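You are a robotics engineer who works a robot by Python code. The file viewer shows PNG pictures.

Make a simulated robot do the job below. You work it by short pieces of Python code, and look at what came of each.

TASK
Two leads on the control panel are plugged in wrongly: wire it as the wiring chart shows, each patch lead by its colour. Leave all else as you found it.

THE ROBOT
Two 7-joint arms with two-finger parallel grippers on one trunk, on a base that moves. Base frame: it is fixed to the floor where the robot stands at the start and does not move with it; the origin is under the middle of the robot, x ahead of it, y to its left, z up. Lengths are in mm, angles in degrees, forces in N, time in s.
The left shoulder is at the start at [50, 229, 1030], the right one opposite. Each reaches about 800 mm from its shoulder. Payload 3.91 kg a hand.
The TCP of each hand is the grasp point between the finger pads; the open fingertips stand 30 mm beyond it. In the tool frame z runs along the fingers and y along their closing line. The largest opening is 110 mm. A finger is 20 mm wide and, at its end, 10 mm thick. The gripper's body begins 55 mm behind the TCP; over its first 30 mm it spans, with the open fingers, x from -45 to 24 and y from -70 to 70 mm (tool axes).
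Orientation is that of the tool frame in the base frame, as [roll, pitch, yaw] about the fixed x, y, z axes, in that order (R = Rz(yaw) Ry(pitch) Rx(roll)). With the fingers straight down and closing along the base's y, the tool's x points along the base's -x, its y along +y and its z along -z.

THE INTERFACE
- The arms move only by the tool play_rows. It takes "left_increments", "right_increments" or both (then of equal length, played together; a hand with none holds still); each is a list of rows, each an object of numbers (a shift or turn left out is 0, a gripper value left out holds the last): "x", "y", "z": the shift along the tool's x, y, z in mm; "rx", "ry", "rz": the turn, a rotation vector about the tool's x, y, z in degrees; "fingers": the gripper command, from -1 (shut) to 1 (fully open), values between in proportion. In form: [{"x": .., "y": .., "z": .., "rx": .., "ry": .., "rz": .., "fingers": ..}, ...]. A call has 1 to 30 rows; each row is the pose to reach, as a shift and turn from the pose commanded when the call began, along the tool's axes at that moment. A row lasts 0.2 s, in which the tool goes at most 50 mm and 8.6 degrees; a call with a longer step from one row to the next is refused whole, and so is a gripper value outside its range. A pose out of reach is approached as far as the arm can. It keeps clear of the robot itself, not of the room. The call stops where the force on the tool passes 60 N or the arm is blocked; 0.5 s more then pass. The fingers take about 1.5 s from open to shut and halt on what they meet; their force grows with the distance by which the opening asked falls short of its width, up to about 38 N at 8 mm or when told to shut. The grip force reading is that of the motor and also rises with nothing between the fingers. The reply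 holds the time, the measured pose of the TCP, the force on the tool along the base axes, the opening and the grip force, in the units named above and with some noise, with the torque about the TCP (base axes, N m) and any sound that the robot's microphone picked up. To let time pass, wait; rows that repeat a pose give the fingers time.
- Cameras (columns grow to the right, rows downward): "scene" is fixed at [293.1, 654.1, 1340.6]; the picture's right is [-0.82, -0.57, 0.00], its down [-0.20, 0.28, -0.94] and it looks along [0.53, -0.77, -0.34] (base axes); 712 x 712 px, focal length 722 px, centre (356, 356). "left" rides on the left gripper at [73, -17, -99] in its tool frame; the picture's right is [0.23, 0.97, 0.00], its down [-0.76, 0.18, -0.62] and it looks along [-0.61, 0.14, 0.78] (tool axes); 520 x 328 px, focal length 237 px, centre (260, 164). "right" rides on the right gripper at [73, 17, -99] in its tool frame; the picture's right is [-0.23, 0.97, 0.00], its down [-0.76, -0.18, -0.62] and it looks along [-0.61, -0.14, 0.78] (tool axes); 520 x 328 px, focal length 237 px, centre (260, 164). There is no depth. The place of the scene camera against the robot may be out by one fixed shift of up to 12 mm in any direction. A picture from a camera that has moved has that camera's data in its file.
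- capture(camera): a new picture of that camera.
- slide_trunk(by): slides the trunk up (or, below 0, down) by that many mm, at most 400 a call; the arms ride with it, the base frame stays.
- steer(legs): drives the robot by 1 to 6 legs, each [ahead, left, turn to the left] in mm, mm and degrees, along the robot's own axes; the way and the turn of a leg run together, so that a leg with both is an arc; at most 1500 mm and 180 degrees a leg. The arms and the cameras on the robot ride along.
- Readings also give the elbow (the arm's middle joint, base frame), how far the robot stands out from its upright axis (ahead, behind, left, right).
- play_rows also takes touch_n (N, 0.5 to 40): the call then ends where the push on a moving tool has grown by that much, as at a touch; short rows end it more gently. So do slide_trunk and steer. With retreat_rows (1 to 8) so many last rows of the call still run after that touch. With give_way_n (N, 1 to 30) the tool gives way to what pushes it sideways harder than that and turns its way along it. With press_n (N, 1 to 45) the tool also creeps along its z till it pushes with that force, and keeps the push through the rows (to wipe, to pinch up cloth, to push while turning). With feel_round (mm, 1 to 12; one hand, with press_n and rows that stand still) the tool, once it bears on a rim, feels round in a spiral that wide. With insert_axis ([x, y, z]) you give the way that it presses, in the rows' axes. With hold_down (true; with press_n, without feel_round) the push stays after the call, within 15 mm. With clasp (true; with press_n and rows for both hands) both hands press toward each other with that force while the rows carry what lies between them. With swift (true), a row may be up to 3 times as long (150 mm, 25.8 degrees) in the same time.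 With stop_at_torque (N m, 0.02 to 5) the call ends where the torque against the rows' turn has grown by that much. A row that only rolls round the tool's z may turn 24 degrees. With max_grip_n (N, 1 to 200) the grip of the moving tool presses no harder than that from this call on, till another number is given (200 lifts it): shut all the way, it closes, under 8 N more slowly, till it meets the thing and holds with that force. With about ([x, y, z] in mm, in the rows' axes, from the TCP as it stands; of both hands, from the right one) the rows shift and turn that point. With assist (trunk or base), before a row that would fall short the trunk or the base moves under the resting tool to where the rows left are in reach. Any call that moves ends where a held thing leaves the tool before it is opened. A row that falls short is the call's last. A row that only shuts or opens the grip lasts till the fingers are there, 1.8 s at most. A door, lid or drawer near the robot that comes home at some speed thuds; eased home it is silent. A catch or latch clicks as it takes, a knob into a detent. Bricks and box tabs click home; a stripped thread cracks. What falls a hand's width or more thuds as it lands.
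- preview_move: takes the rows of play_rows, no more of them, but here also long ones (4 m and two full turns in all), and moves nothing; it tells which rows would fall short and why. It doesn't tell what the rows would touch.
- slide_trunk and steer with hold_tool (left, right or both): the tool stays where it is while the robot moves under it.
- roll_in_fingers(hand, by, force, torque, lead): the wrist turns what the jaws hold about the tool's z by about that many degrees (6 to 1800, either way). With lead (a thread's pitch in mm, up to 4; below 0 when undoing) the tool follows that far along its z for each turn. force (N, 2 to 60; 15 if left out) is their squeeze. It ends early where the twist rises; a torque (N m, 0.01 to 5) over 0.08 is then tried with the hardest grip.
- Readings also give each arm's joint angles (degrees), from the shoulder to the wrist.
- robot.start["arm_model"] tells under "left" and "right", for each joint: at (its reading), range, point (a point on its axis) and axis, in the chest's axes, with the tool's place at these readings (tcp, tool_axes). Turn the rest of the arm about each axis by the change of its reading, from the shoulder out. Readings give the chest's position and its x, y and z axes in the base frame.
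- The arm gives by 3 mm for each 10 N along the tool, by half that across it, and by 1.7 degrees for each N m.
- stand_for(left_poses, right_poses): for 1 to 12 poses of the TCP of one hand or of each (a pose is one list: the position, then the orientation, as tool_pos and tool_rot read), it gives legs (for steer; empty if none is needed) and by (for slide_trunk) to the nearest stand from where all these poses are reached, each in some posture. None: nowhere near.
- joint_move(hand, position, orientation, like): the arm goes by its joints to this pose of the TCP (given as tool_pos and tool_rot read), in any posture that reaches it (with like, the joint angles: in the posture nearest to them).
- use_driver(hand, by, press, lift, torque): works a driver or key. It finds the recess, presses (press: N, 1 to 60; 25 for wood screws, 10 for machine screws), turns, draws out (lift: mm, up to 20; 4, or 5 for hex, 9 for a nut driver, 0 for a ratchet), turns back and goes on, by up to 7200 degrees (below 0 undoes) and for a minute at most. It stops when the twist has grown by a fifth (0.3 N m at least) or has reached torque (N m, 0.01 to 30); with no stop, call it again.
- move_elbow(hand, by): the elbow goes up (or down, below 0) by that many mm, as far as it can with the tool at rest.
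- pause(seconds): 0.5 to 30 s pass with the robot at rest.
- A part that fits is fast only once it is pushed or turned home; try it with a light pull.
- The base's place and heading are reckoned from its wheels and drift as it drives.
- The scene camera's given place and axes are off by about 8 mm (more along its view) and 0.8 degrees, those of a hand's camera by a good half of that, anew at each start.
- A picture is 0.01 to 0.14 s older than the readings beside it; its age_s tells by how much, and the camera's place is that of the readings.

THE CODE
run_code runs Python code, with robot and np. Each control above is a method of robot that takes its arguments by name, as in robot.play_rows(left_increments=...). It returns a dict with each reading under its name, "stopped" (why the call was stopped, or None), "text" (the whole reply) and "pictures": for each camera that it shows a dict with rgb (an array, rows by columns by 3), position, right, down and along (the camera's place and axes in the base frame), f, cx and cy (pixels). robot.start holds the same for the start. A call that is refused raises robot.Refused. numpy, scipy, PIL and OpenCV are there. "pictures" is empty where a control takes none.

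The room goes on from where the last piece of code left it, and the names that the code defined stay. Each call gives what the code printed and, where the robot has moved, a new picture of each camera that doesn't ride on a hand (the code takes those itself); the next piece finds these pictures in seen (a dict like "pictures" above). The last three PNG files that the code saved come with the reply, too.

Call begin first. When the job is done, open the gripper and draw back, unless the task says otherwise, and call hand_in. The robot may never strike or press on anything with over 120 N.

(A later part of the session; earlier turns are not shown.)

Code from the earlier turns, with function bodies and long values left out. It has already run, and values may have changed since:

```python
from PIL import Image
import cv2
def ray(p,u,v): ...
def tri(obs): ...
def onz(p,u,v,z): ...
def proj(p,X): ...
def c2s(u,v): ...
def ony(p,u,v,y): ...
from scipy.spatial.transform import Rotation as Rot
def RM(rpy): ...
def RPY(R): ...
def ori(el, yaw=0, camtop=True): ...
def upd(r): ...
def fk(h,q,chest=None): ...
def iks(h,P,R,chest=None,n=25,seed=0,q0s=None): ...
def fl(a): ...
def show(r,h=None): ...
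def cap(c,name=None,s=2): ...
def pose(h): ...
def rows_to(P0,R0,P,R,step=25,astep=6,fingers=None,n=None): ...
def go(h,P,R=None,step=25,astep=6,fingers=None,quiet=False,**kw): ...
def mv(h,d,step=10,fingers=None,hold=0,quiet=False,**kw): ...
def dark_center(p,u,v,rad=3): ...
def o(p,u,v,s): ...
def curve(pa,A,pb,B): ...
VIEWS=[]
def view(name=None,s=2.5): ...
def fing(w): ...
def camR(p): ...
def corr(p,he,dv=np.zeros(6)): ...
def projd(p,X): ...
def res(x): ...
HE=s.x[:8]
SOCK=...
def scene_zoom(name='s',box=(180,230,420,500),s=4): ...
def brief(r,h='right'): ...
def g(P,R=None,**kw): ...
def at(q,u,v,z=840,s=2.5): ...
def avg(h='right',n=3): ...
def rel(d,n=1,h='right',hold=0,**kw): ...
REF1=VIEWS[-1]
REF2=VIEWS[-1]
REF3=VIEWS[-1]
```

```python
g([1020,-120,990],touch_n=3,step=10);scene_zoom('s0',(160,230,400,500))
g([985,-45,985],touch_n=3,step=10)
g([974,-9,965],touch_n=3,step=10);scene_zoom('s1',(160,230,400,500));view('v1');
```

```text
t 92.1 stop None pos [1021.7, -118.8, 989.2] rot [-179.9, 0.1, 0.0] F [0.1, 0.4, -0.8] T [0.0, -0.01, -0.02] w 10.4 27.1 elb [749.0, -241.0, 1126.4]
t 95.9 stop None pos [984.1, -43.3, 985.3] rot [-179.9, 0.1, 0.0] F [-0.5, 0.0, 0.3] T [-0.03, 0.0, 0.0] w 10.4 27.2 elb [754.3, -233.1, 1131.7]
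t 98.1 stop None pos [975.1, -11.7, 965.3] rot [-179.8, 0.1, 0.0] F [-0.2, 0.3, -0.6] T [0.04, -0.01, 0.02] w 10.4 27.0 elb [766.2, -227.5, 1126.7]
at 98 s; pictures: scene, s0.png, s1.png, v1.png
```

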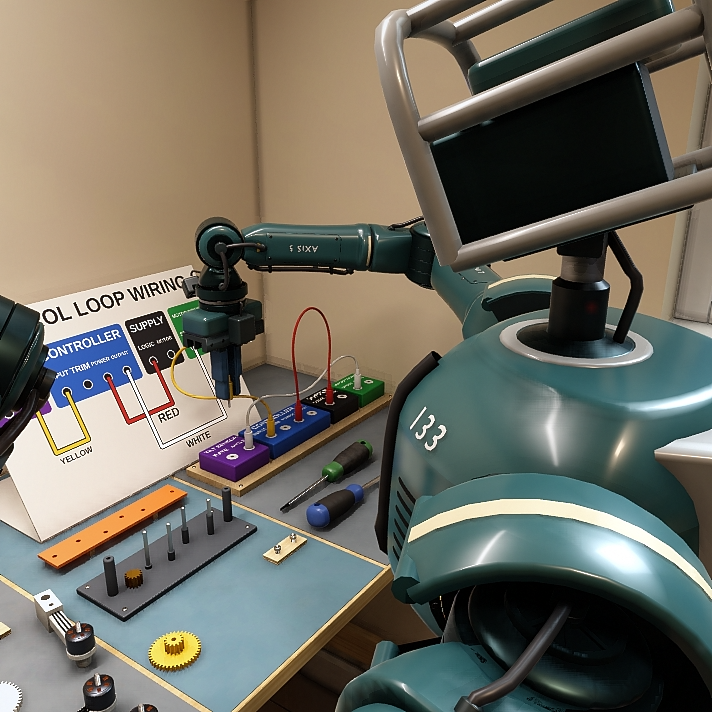

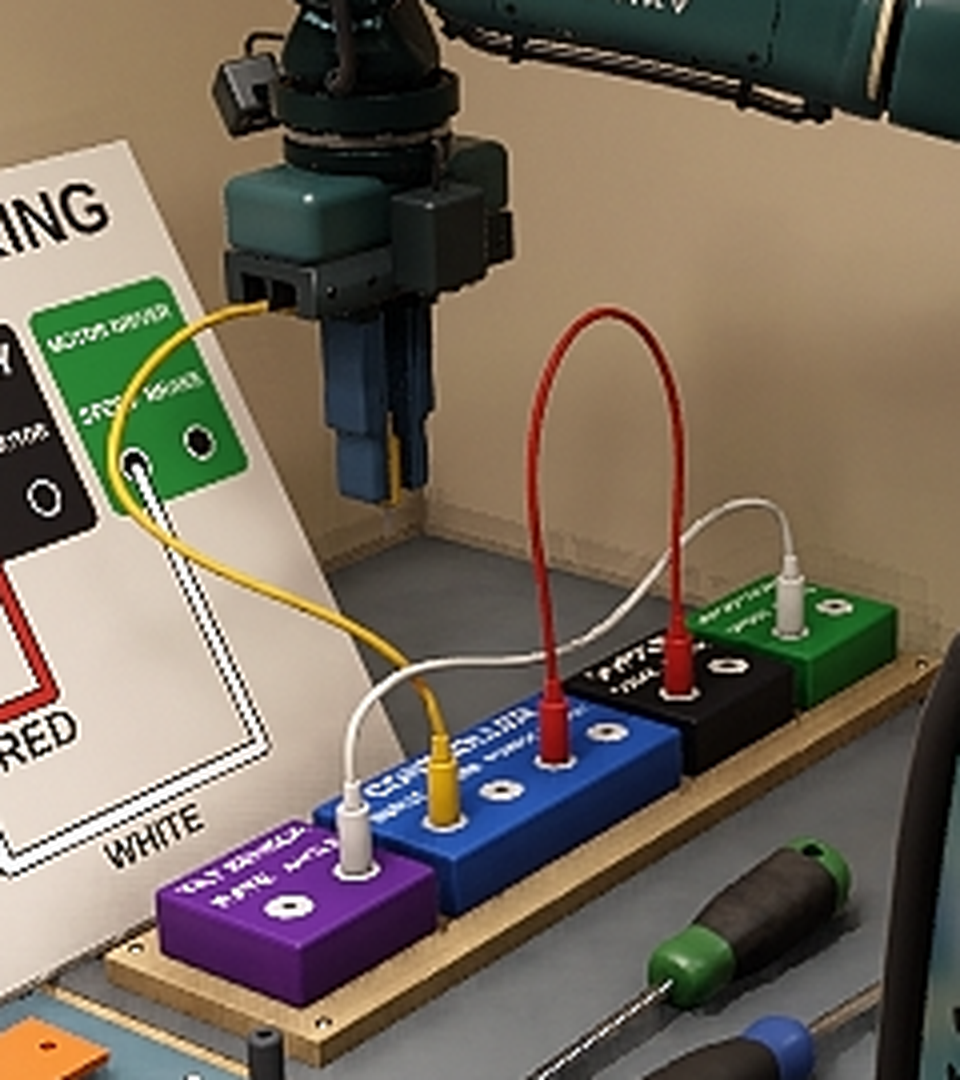

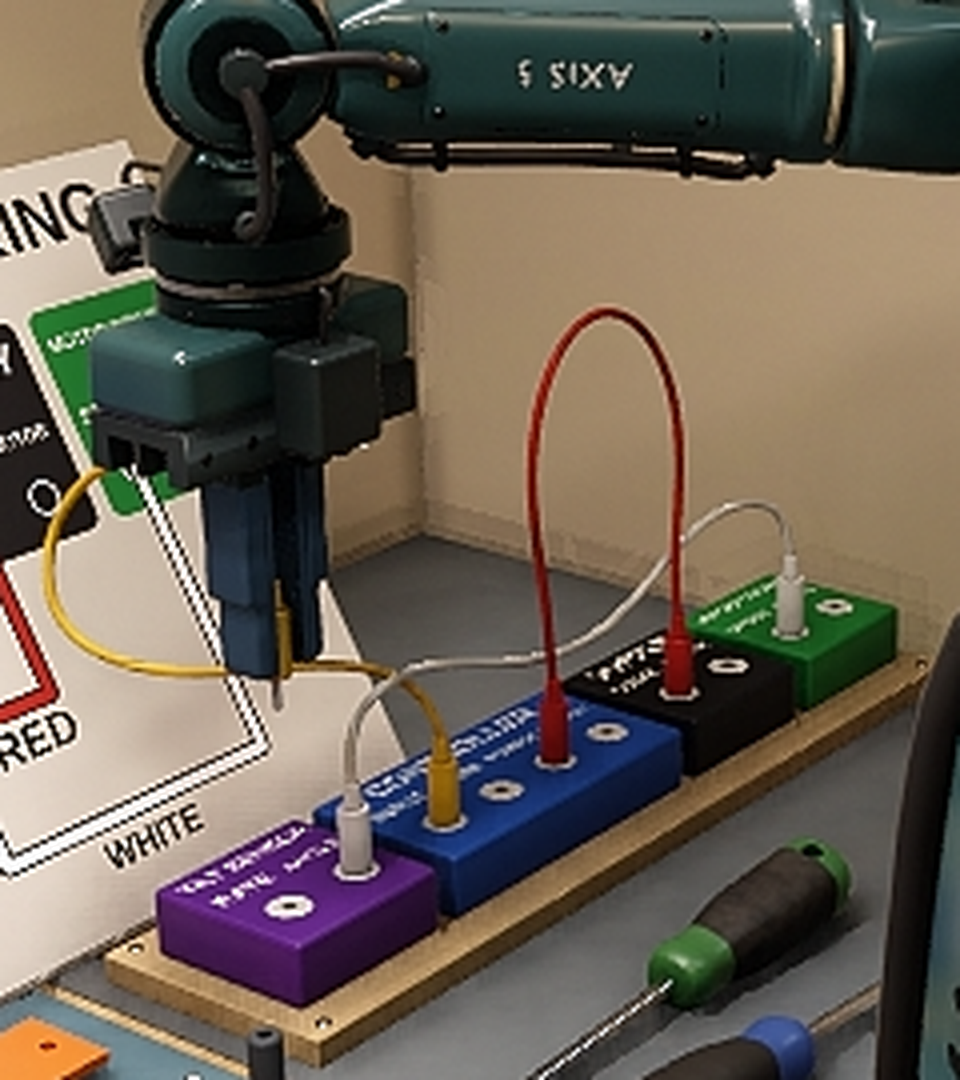

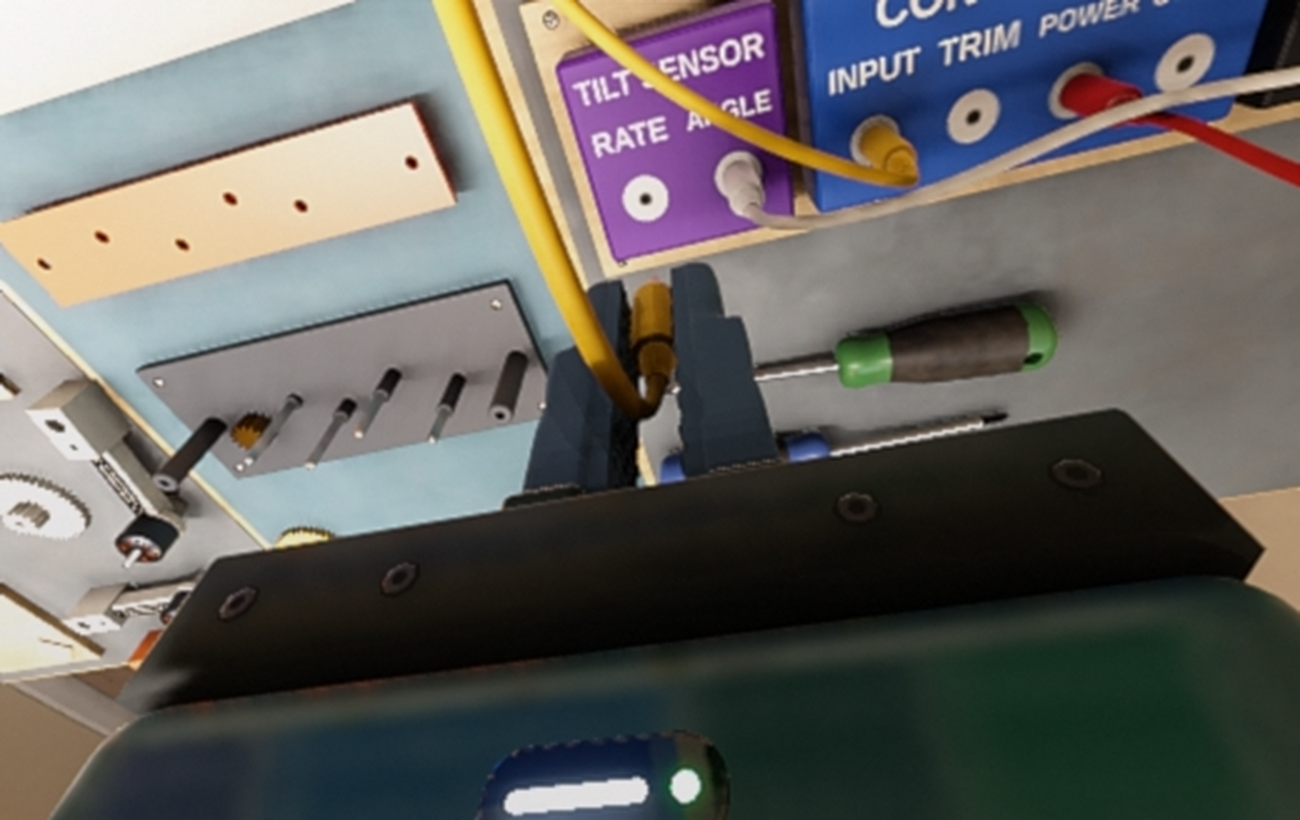

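```python
def intool(q,u,v,z=840):
    P,R=q['tool'];return R.T@(at(q,u,v,z)-P)
print('ref2',intool(REF2,655,270),'ref3',intool(REF3,655,249),'ref1',intool(REF1,653,297))
def zoom(q,name,box=(220,75,300,160),s=12):
    Image.fromarray(q['rgb']).crop(box).resize(((box[2]-box[0])*s,(box[3]-box[1])*s),Image.BICUBIC).save(name+'.png')
g([972.5,-7,920],touch_n=3,step=10)
g([972.5,-7,896],touch_n=3,step=8);avg()
q=view('v1');zoom(q,'z');zoom(REF2,'z2')
```

```text
ref2 [ 1.79 -0.15 50.2 ] ref3 [ 0.97 -0.65 66.  ] ref1 [ 1.36 -1.16 34.69]
t 100.3 stop None pos [971.4, -8.2, 918.1] rot [179.8, -0.2, 0.0] F [0.7, 0.8, -0.5] T [0.0, 0.02, 0.0] w 10.4 27.1 elb [766.3, -228.7, 1118.9]
t 101.6 stop None pos [974.2, -4.7, 898.4] rot [179.8, -0.2, 0.0] F [-0.5, 0.0, 0.4] T [0.02, 0.04, 0.04] w 10.4 27.3 elb [768.1, -225.2, 1113.8]
avg [974.17  -4.77 898.3 ] [179.8  -0.2   0. ] [ 0.    0.1  -0.38]
at 103 s; pictures: scene, v1.png, z.png, z2.png
```

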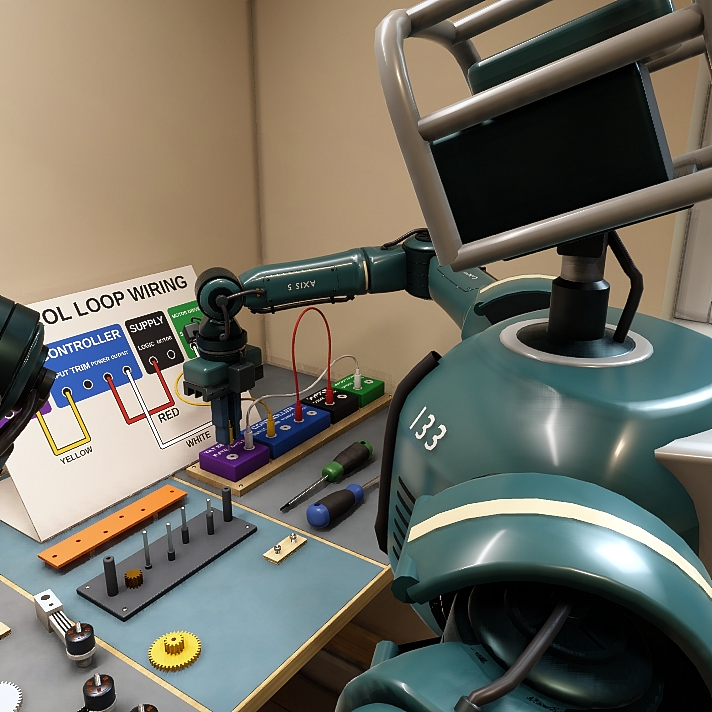

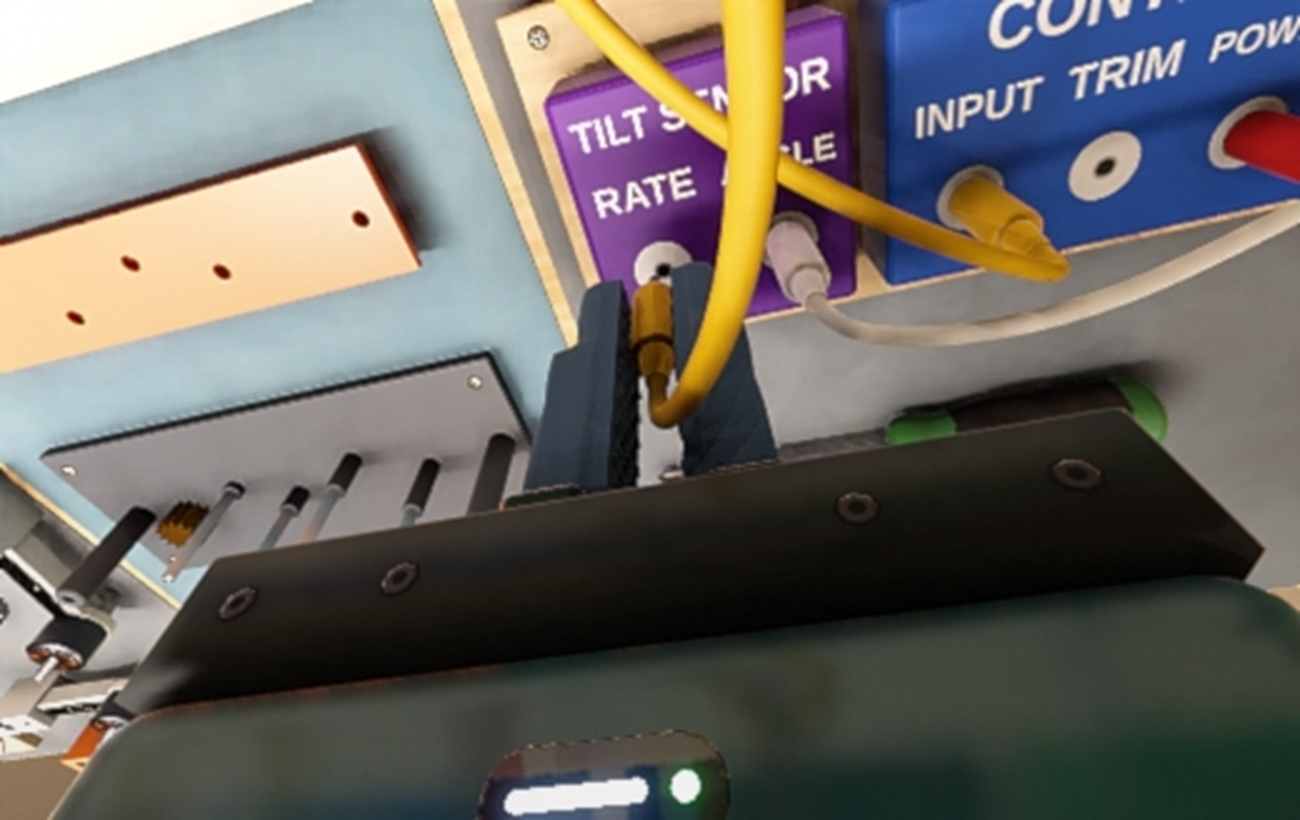

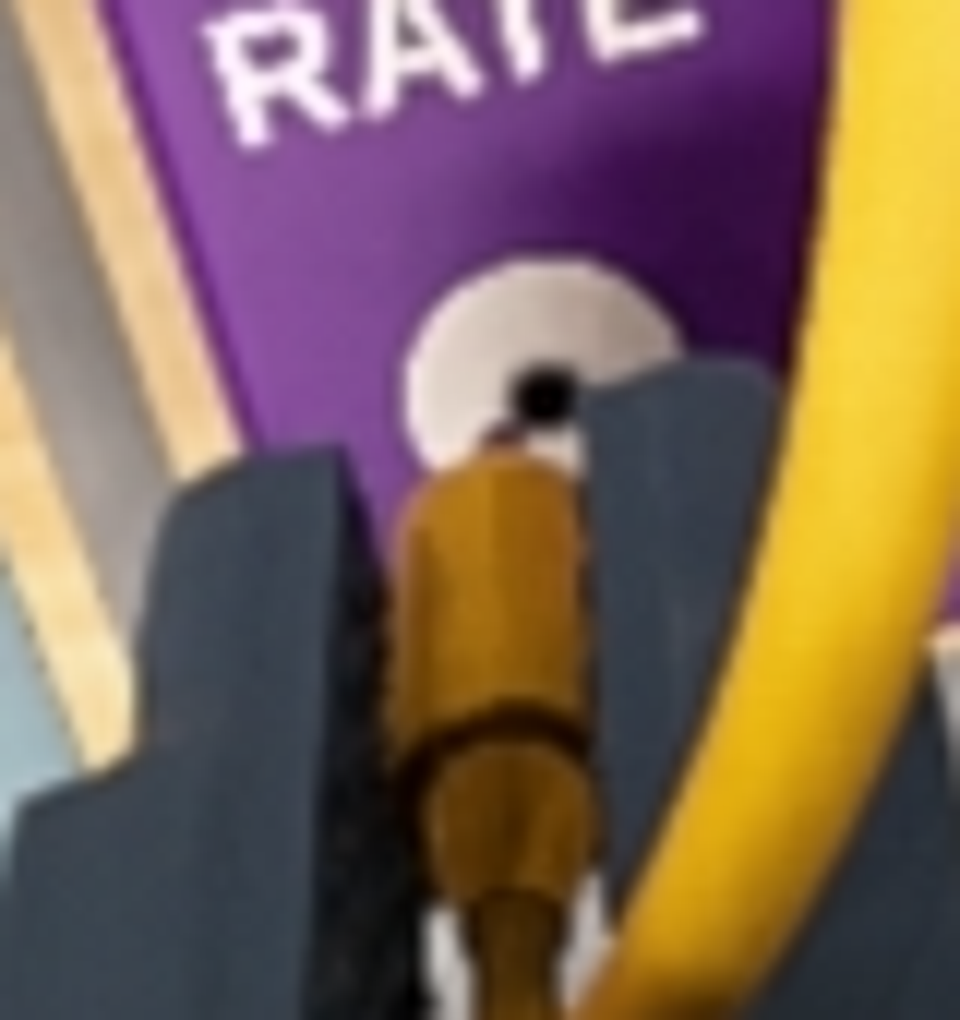

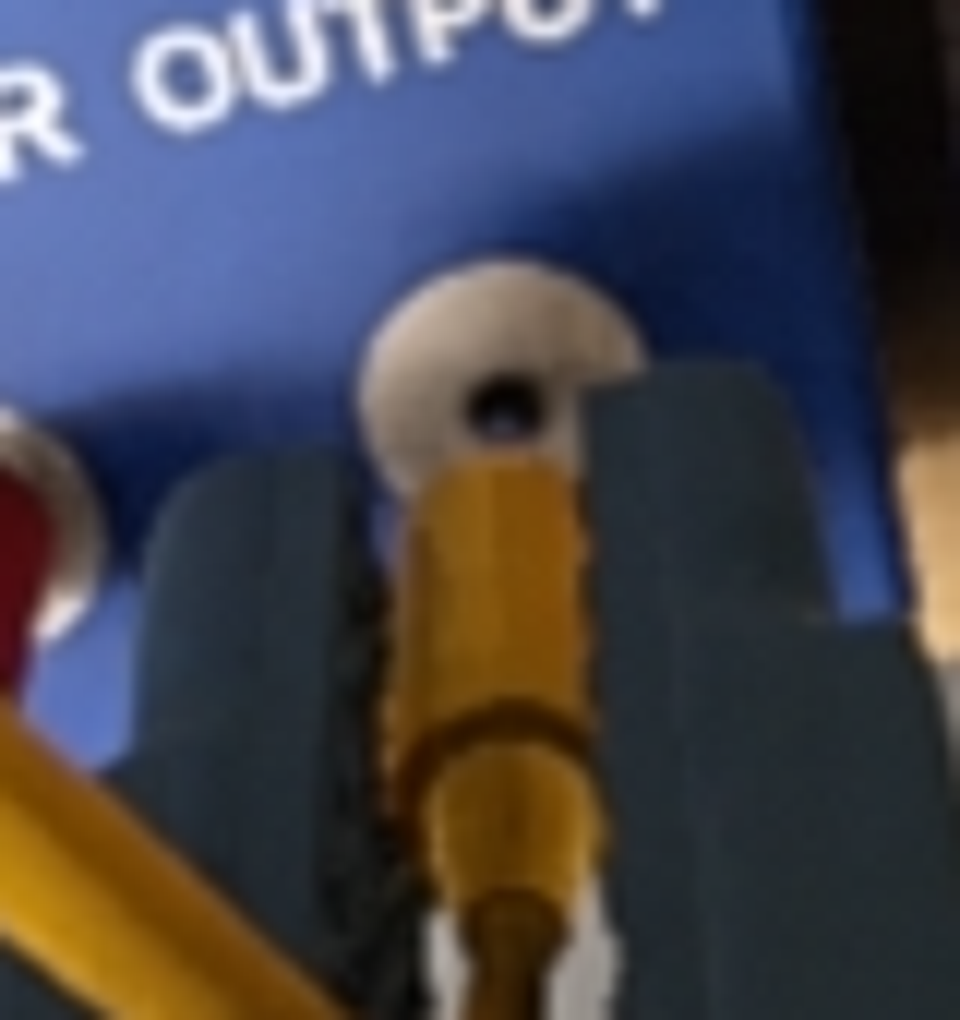

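```python
def hole(q,guess3d,rad=5):
    c=corr(q,HE);u,v=projd(c,guess3d)
    g_=q['rgb'].astype(float).mean(2)
    gb=cv2.GaussianBlur(g_,(0,0),1.2);gw=cv2.GaussianBlur(g_,(0,0),5)
    u0,v0=int(u),int(v);w=(gw-gb)[v0-rad:v0+rad+1,u0-rad:u0+rad+1]
    j,i=np.unravel_index(np.argmax(w),w.shape)
    uu,vv=dark_center(q,u0-rad+i,v0-rad+j,3)
    return uu,vv
PIN=np.array([0.4,-0.7])
def offs(q,sock):
    uu,vv=hole(q,[*sock,840]);t=intool(q,uu*2.5,vv*2.5);P,R=q['tool']
    d=R@np.r_[t[:2]-PIN,0];print('hole px',round(uu,1),round(vv,1),'in tool',t,'world',at(q,uu*2.5,vv*2.5),'shift',d);return d
d=offs(q,SOCK['rate'])
rel([d[0],d[1],-4],n=2,hold=1)
q=view('v1');zoom(q,'z');d=offs(q,SOCK['rate'])
```

```text
hole px 265.5 108.3 in tool [-2.89  1.77 58.3 ] world [971.48  -6.74 840.  ] shift [-3.29 -2.47 -0.  ]
t 103.9 stop None pos [969.4, -7.1, 892.7] rot [179.9, -0.1, 0.0] F [0.2, -0.7, 0.7] T [0.02, 0.0, -0.02] w 10.4 27.5 elb [766.1, -228.1, 1111.0]
hole px 260.9 106.2 in tool [ 3.3   0.41 52.71] world [972.79  -7.61 840.  ] shift [ 2.9  -1.11  0.01]
at 104 s; pictures: scene, v1.png, z.png
```

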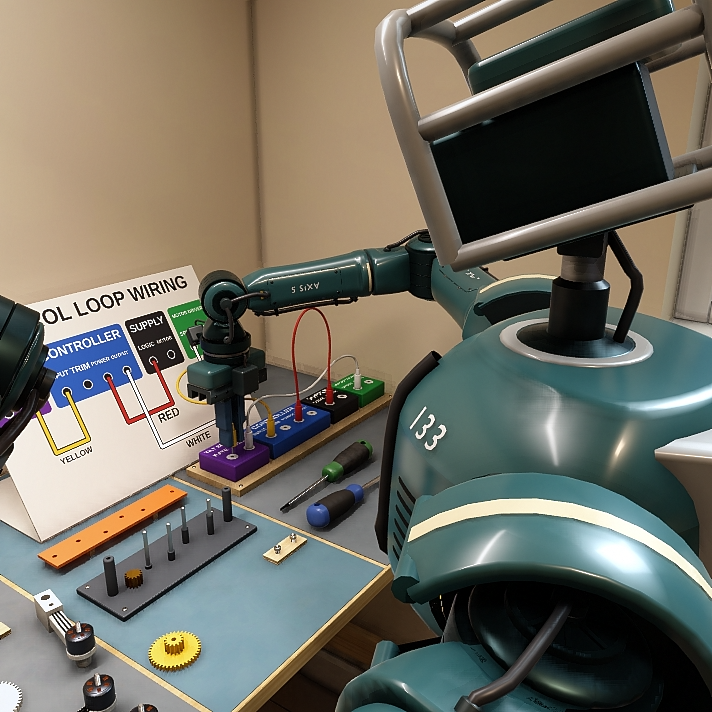

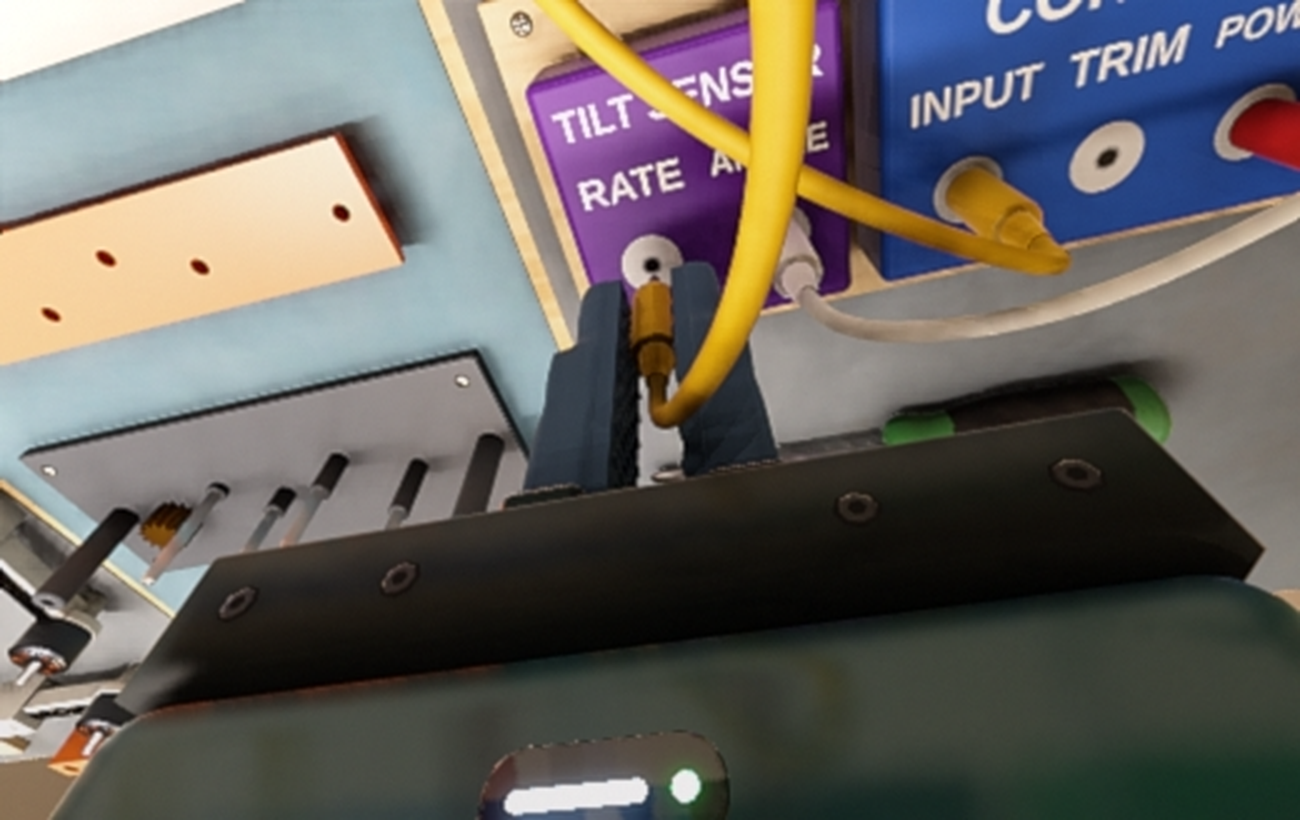

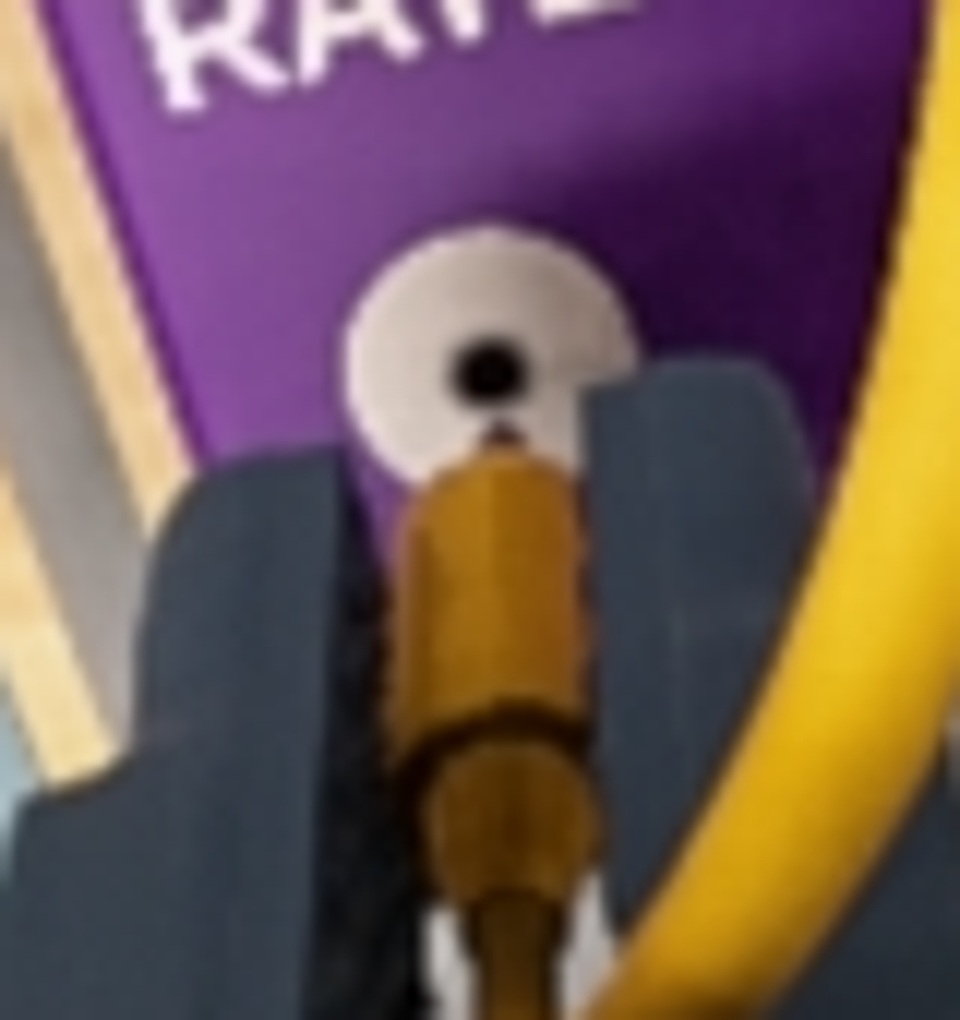

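```python
P,R=q['tool']
for zt in (46,48,50): print(zt,intool(q,262.1*2.5,111.2*2.5,P[2]-zt))
rel([1.8,-0.7,0],n=1,hold=2)
q=view();d=offs(q,SOCK['rate']);zoom(q,'z')
```

```text
46 [ 2.57  0.99 46.01]
48 [ 1.62  0.8  48.  ]
50 [ 0.66  0.61 50.  ]
t 104.5 stop None pos [970.7, -9.0, 891.8] rot [179.8, -0.3, 0.1] F [-0.02, 0.09, 0.02] T [-0.02, 0.02, 0.0] w 10.4 27.9 elb [766.5, -227.9, 1111.5]
hole px 259.7 108.9 in tool [ 0.78 -2.64 51.8 ] world [971.75  -6.54 840.  ] shift [ 0.38  1.94 -0.  ]
at 105 s; pictures: scene, z.png
```

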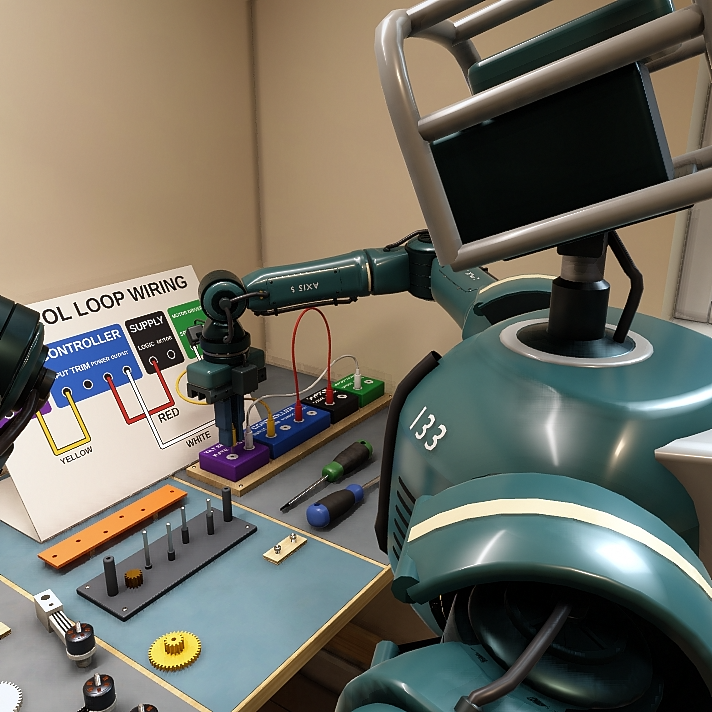

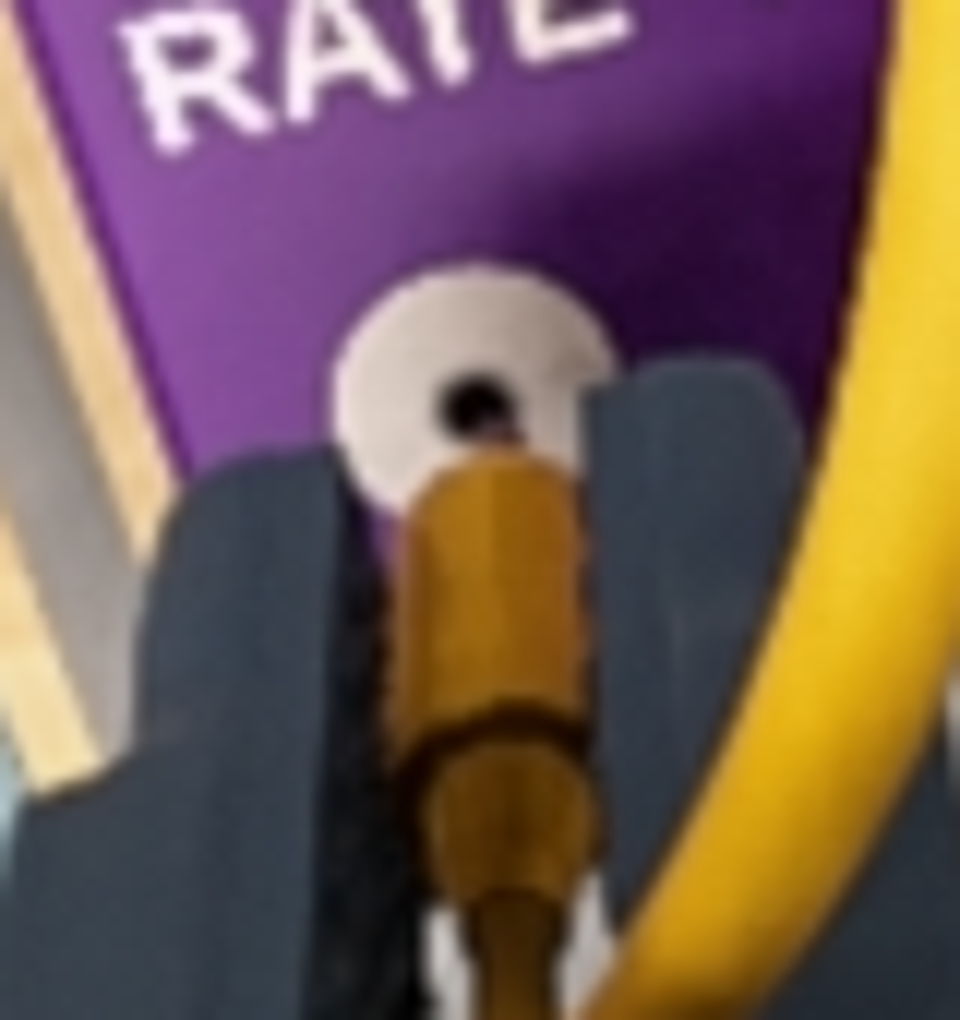

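```python
T=[];Q=[]
for v in VIEWS:
    P,R=v['tool'];T.append(R.T@(np.array(v['position'])-P));Q.append(R.T@camR(v))
T=np.array(T);print(T.mean(0),T.std(0));print(T[-6:])
Qm=Rot.from_matrix(np.array(Q)).mean().as_matrix()
CT=corr(dict(position=T.mean(0),right=Qm[:,0],down=Qm[:,1],along=Qm[:,2],f=237.2,cx=260,cy=164),HE)
def toolpt(u,v,zt): return onz(CT,u,v,zt)
print('pin',toolpt(262.1,111.2,48),toolpt(262.1,111.2,50))
print('ref1',toolpt(653/2.5,297/2.5,34.7),'ref2',toolpt(262.1,109,50.2),'ref3',toolpt(262,99.6,66))
print('holes',toolpt(265.5,108.3,58.3),toolpt(260.9,106.2,52.7),toolpt(259.7,108.9,51.8))
```

```text
[ 74.13  16.6  -98.27] [0.82 0.99 0.69]
[[ 74.79  16.91 -98.6 ]
 [ 75.15  14.64 -98.78]
 [ 73.03  17.06 -97.49]
 [ 73.17  16.37 -97.09]
 [ 74.27  17.17 -98.14]
 [ 74.59  15.98 -99.26]]
pin [ 0.8  -0.05 48.  ] [-0.17 -0.24 50.  ]
ref1 [ 2.12 -0.52 34.7 ] ref2 [ 1.37  0.11 50.2 ] ref3 [ 1.39  0.25 66.  ]
holes [-2.47  1.92 58.3 ] [ 2.47 -0.48 52.7 ] [ 1.08 -1.67 51.8 ]
at 105 s; pictures: none, as the robot has not moved
```

```python
PIN=np.array([1.3,-0.1])
def offs(q,sock,pin=None):
    pin=PIN if pin is None else pin
    uu,vv=hole(q,[*sock,840]);P,R=q['tool'];t=toolpt(uu,vv,P[2]-840)
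    d=R@np.r_[t[:2]-pin,0];print('hole px',round(uu,1),round(vv,1),'in tool',t,'world',P+R@t,'shift',d);return d
rel([0,1.2,0],n=1,hold=2)
q=view();d=offs(q,SOCK['rate'])
rel([0,0,-9],n=9,touch_n=6)
q=view('v');zoom(q,'z')
```

```text
t 105.2 stop None pos [970.3, -7.4, 892.9] rot [179.8, -0.2, 0.0] F [-0.25, -0.1, -0.17] T [0.02, 0.02, 0.03] w 10.4 27.0 elb [766.5, -227.9, 1111.5]
hole px 260.9 108.1 in tool [ 0.99 -0.8  52.9 ] world [971.47  -6.79 840.  ] shift [-0.31  0.7  -0.  ]
t 107.2 stop None pos [970.9, -6.1, 884.8] rot [179.7, 0.0, 0.0] F [-2.2, -1.2, 0.9] T [-0.08, 0.12, -0.02] w 10.4 27.1 elb [769.9, -223.6, 1108.2]
at 107 s; pictures: scene, v.png, z.png
```

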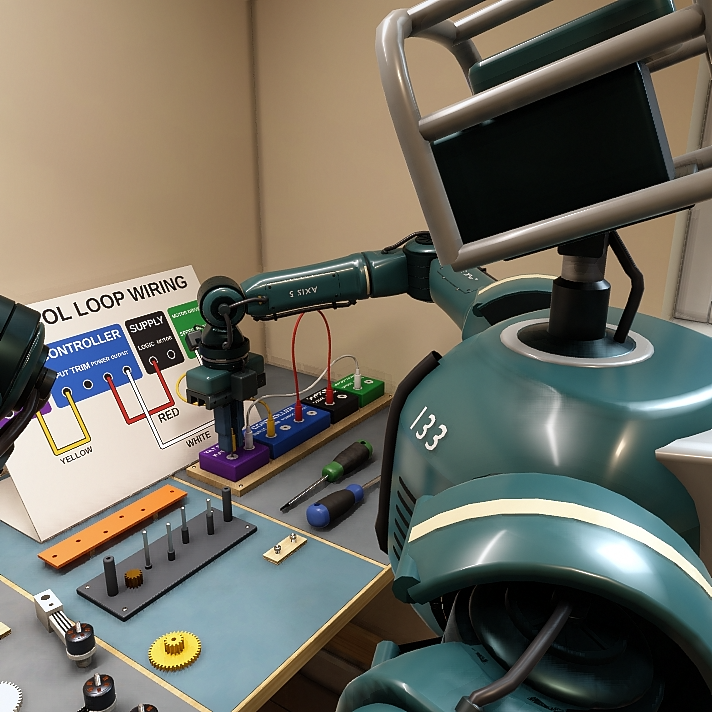

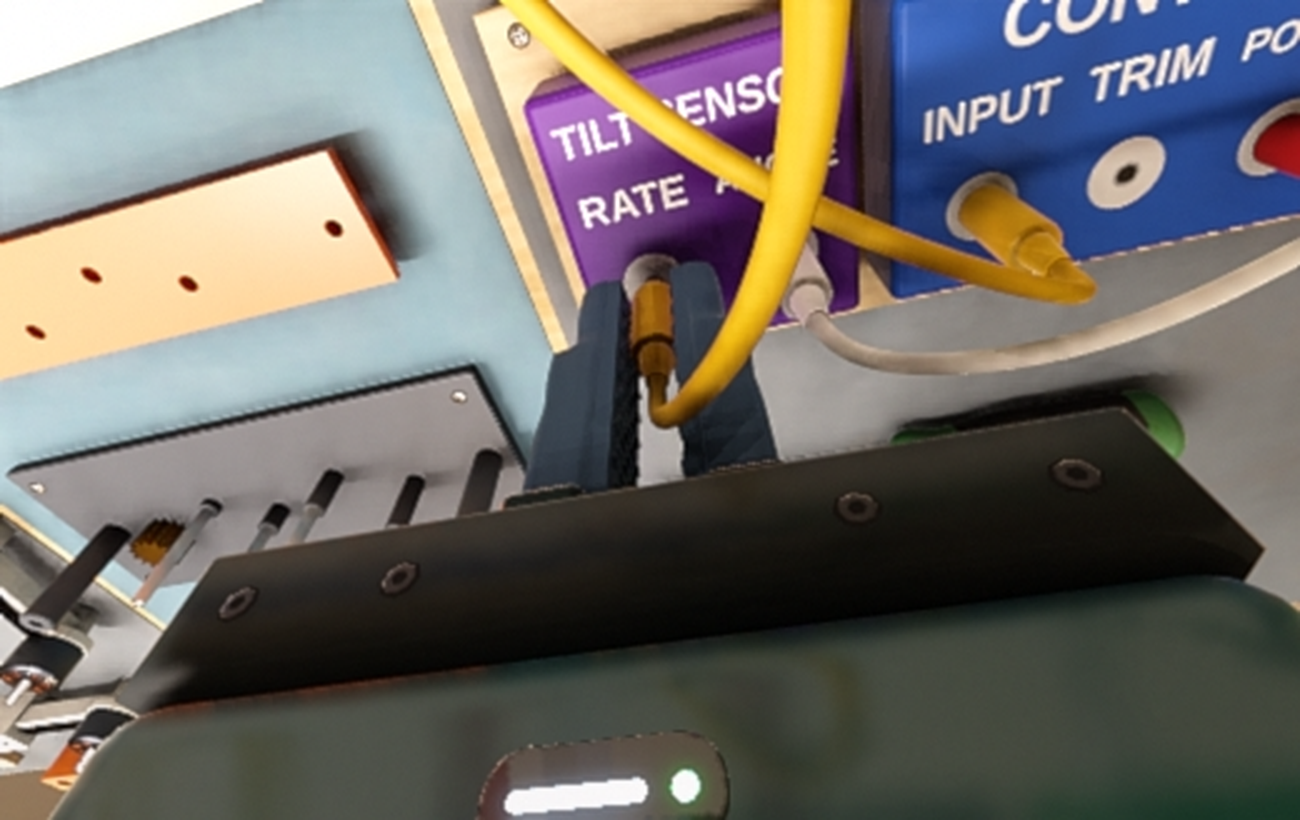

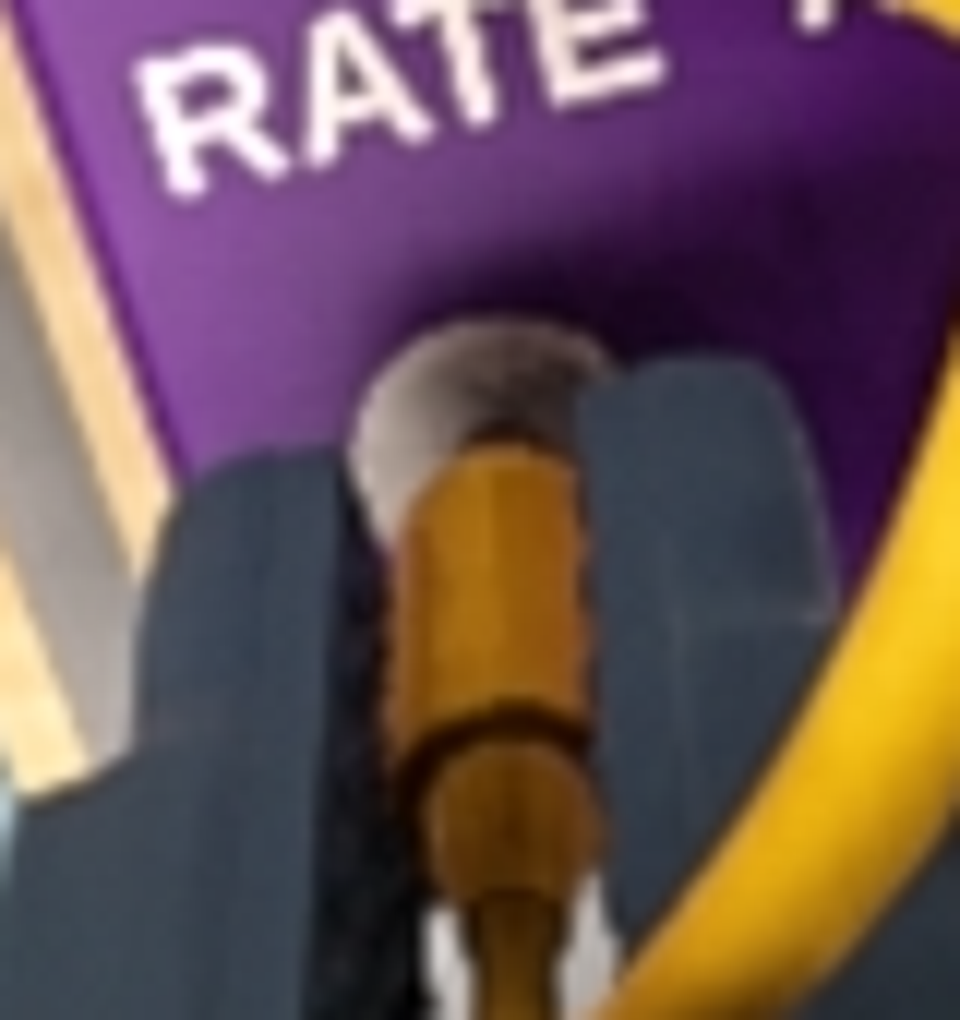

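```python
rel([-0.4,-0.2,-16],n=12,touch_n=16)
avg(n=1);q=view('v');zoom(q,'z')
```

```text
t 109.9 stop None pos [971.4, -6.2, 874.6] rot [179.7, -0.2, -0.1] F [-3.7, -3.7, 12.1] T [-0.1, 0.21, 0.0] w 10.4 26.3 elb [768.3, -223.3, 1107.1]
['heard: snap']
avg [971.4  -6.2 874.6] [179.7  -0.2  -0.1] [-3.56 -2.96 12.38]
at 110 s; pictures: scene, v.png, z.png
```

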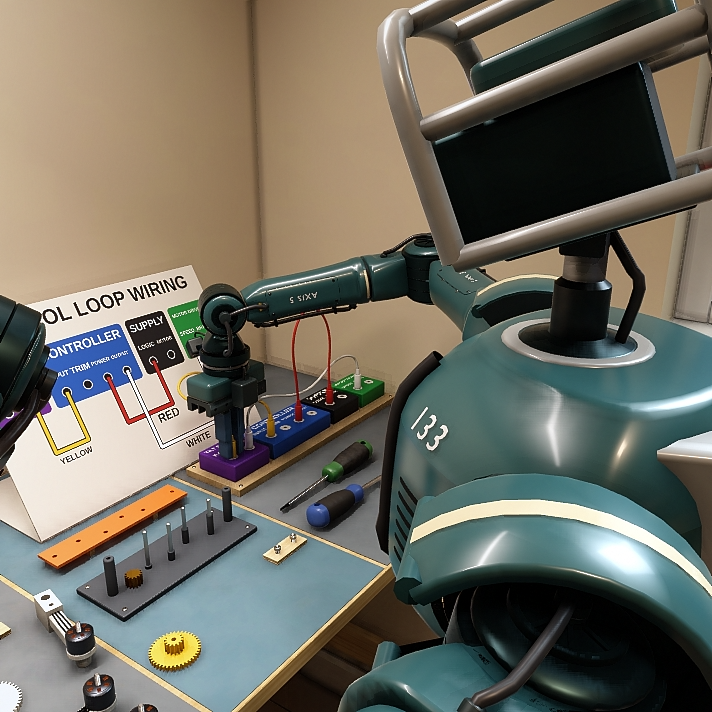

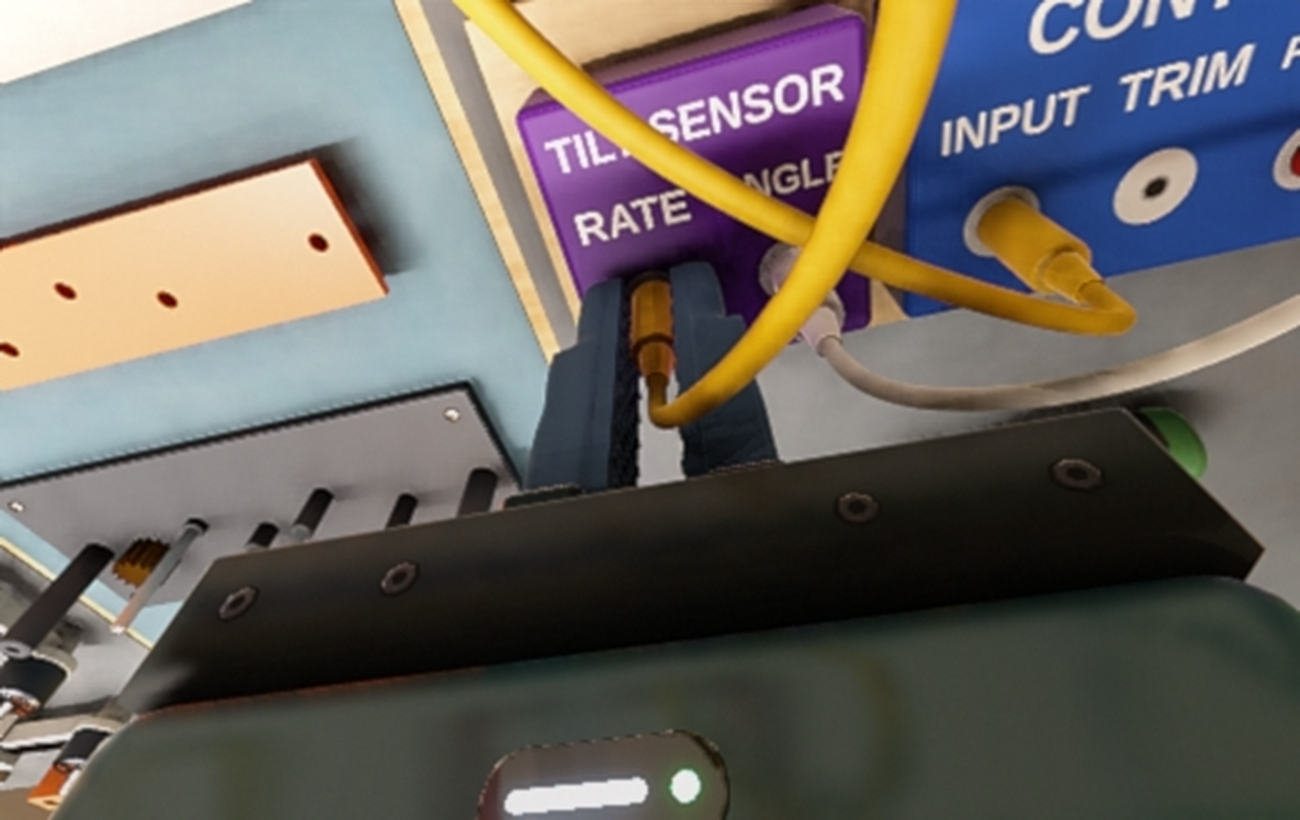

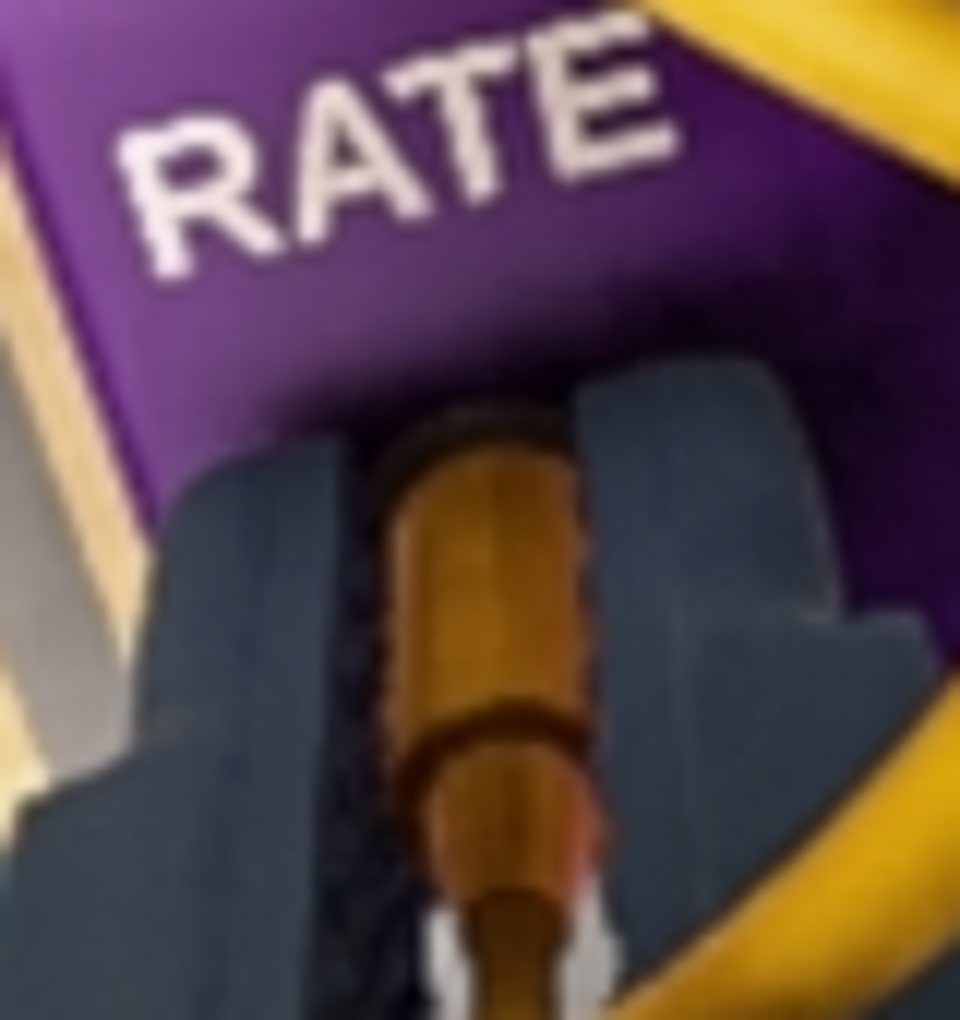

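```python
rel([-0.8,-0.8,4.5],n=2,hold=1)
brief(robot.play_rows(right_increments=[{'fingers':fing(23)}]*2))
g([938,-7,879],touch_n=4,step=6)
g([938,-42,879],touch_n=4,step=8)
view('v');scene_zoom('s1',(160,230,400,500));
```

```text
t 111.1 stop None pos [971.2, -6.3, 874.6] rot [179.7, -0.4, 0.0] F [0.3, -0.4, 2.4] T [-0.02, -0.01, -0.01] w 10.4 27.3 elb [768.0, -223.8, 1105.7]
t 111.9 stop None pos [970.8, -8.9, 872.5] rot [-179.9, -0.2, -0.1] F [0.5, 0.05, 0.99] T [-0.06, -0.02, -0.02] w 22.7 0.0 elb [767.1, -227.2, 1103.6]
t 113.7 stop None pos [937.5, -5.0, 878.7] rot [179.7, -0.1, 0.0] F [-0.2, -0.5, -0.1] T [0.0, -0.01, 0.0] w 22.7 0.0 elb [756.0, -243.6, 1101.2]
t 115.6 stop None pos [938.4, -43.0, 879.3] rot [-179.7, 0.4, -0.1] F [0.6, 0.0, 0.4] T [0.02, -0.02, 0.01] w 22.7 0.1 elb [734.6, -261.0, 1097.7]
at 116 s; pictures: scene, v.png, s1.png
```

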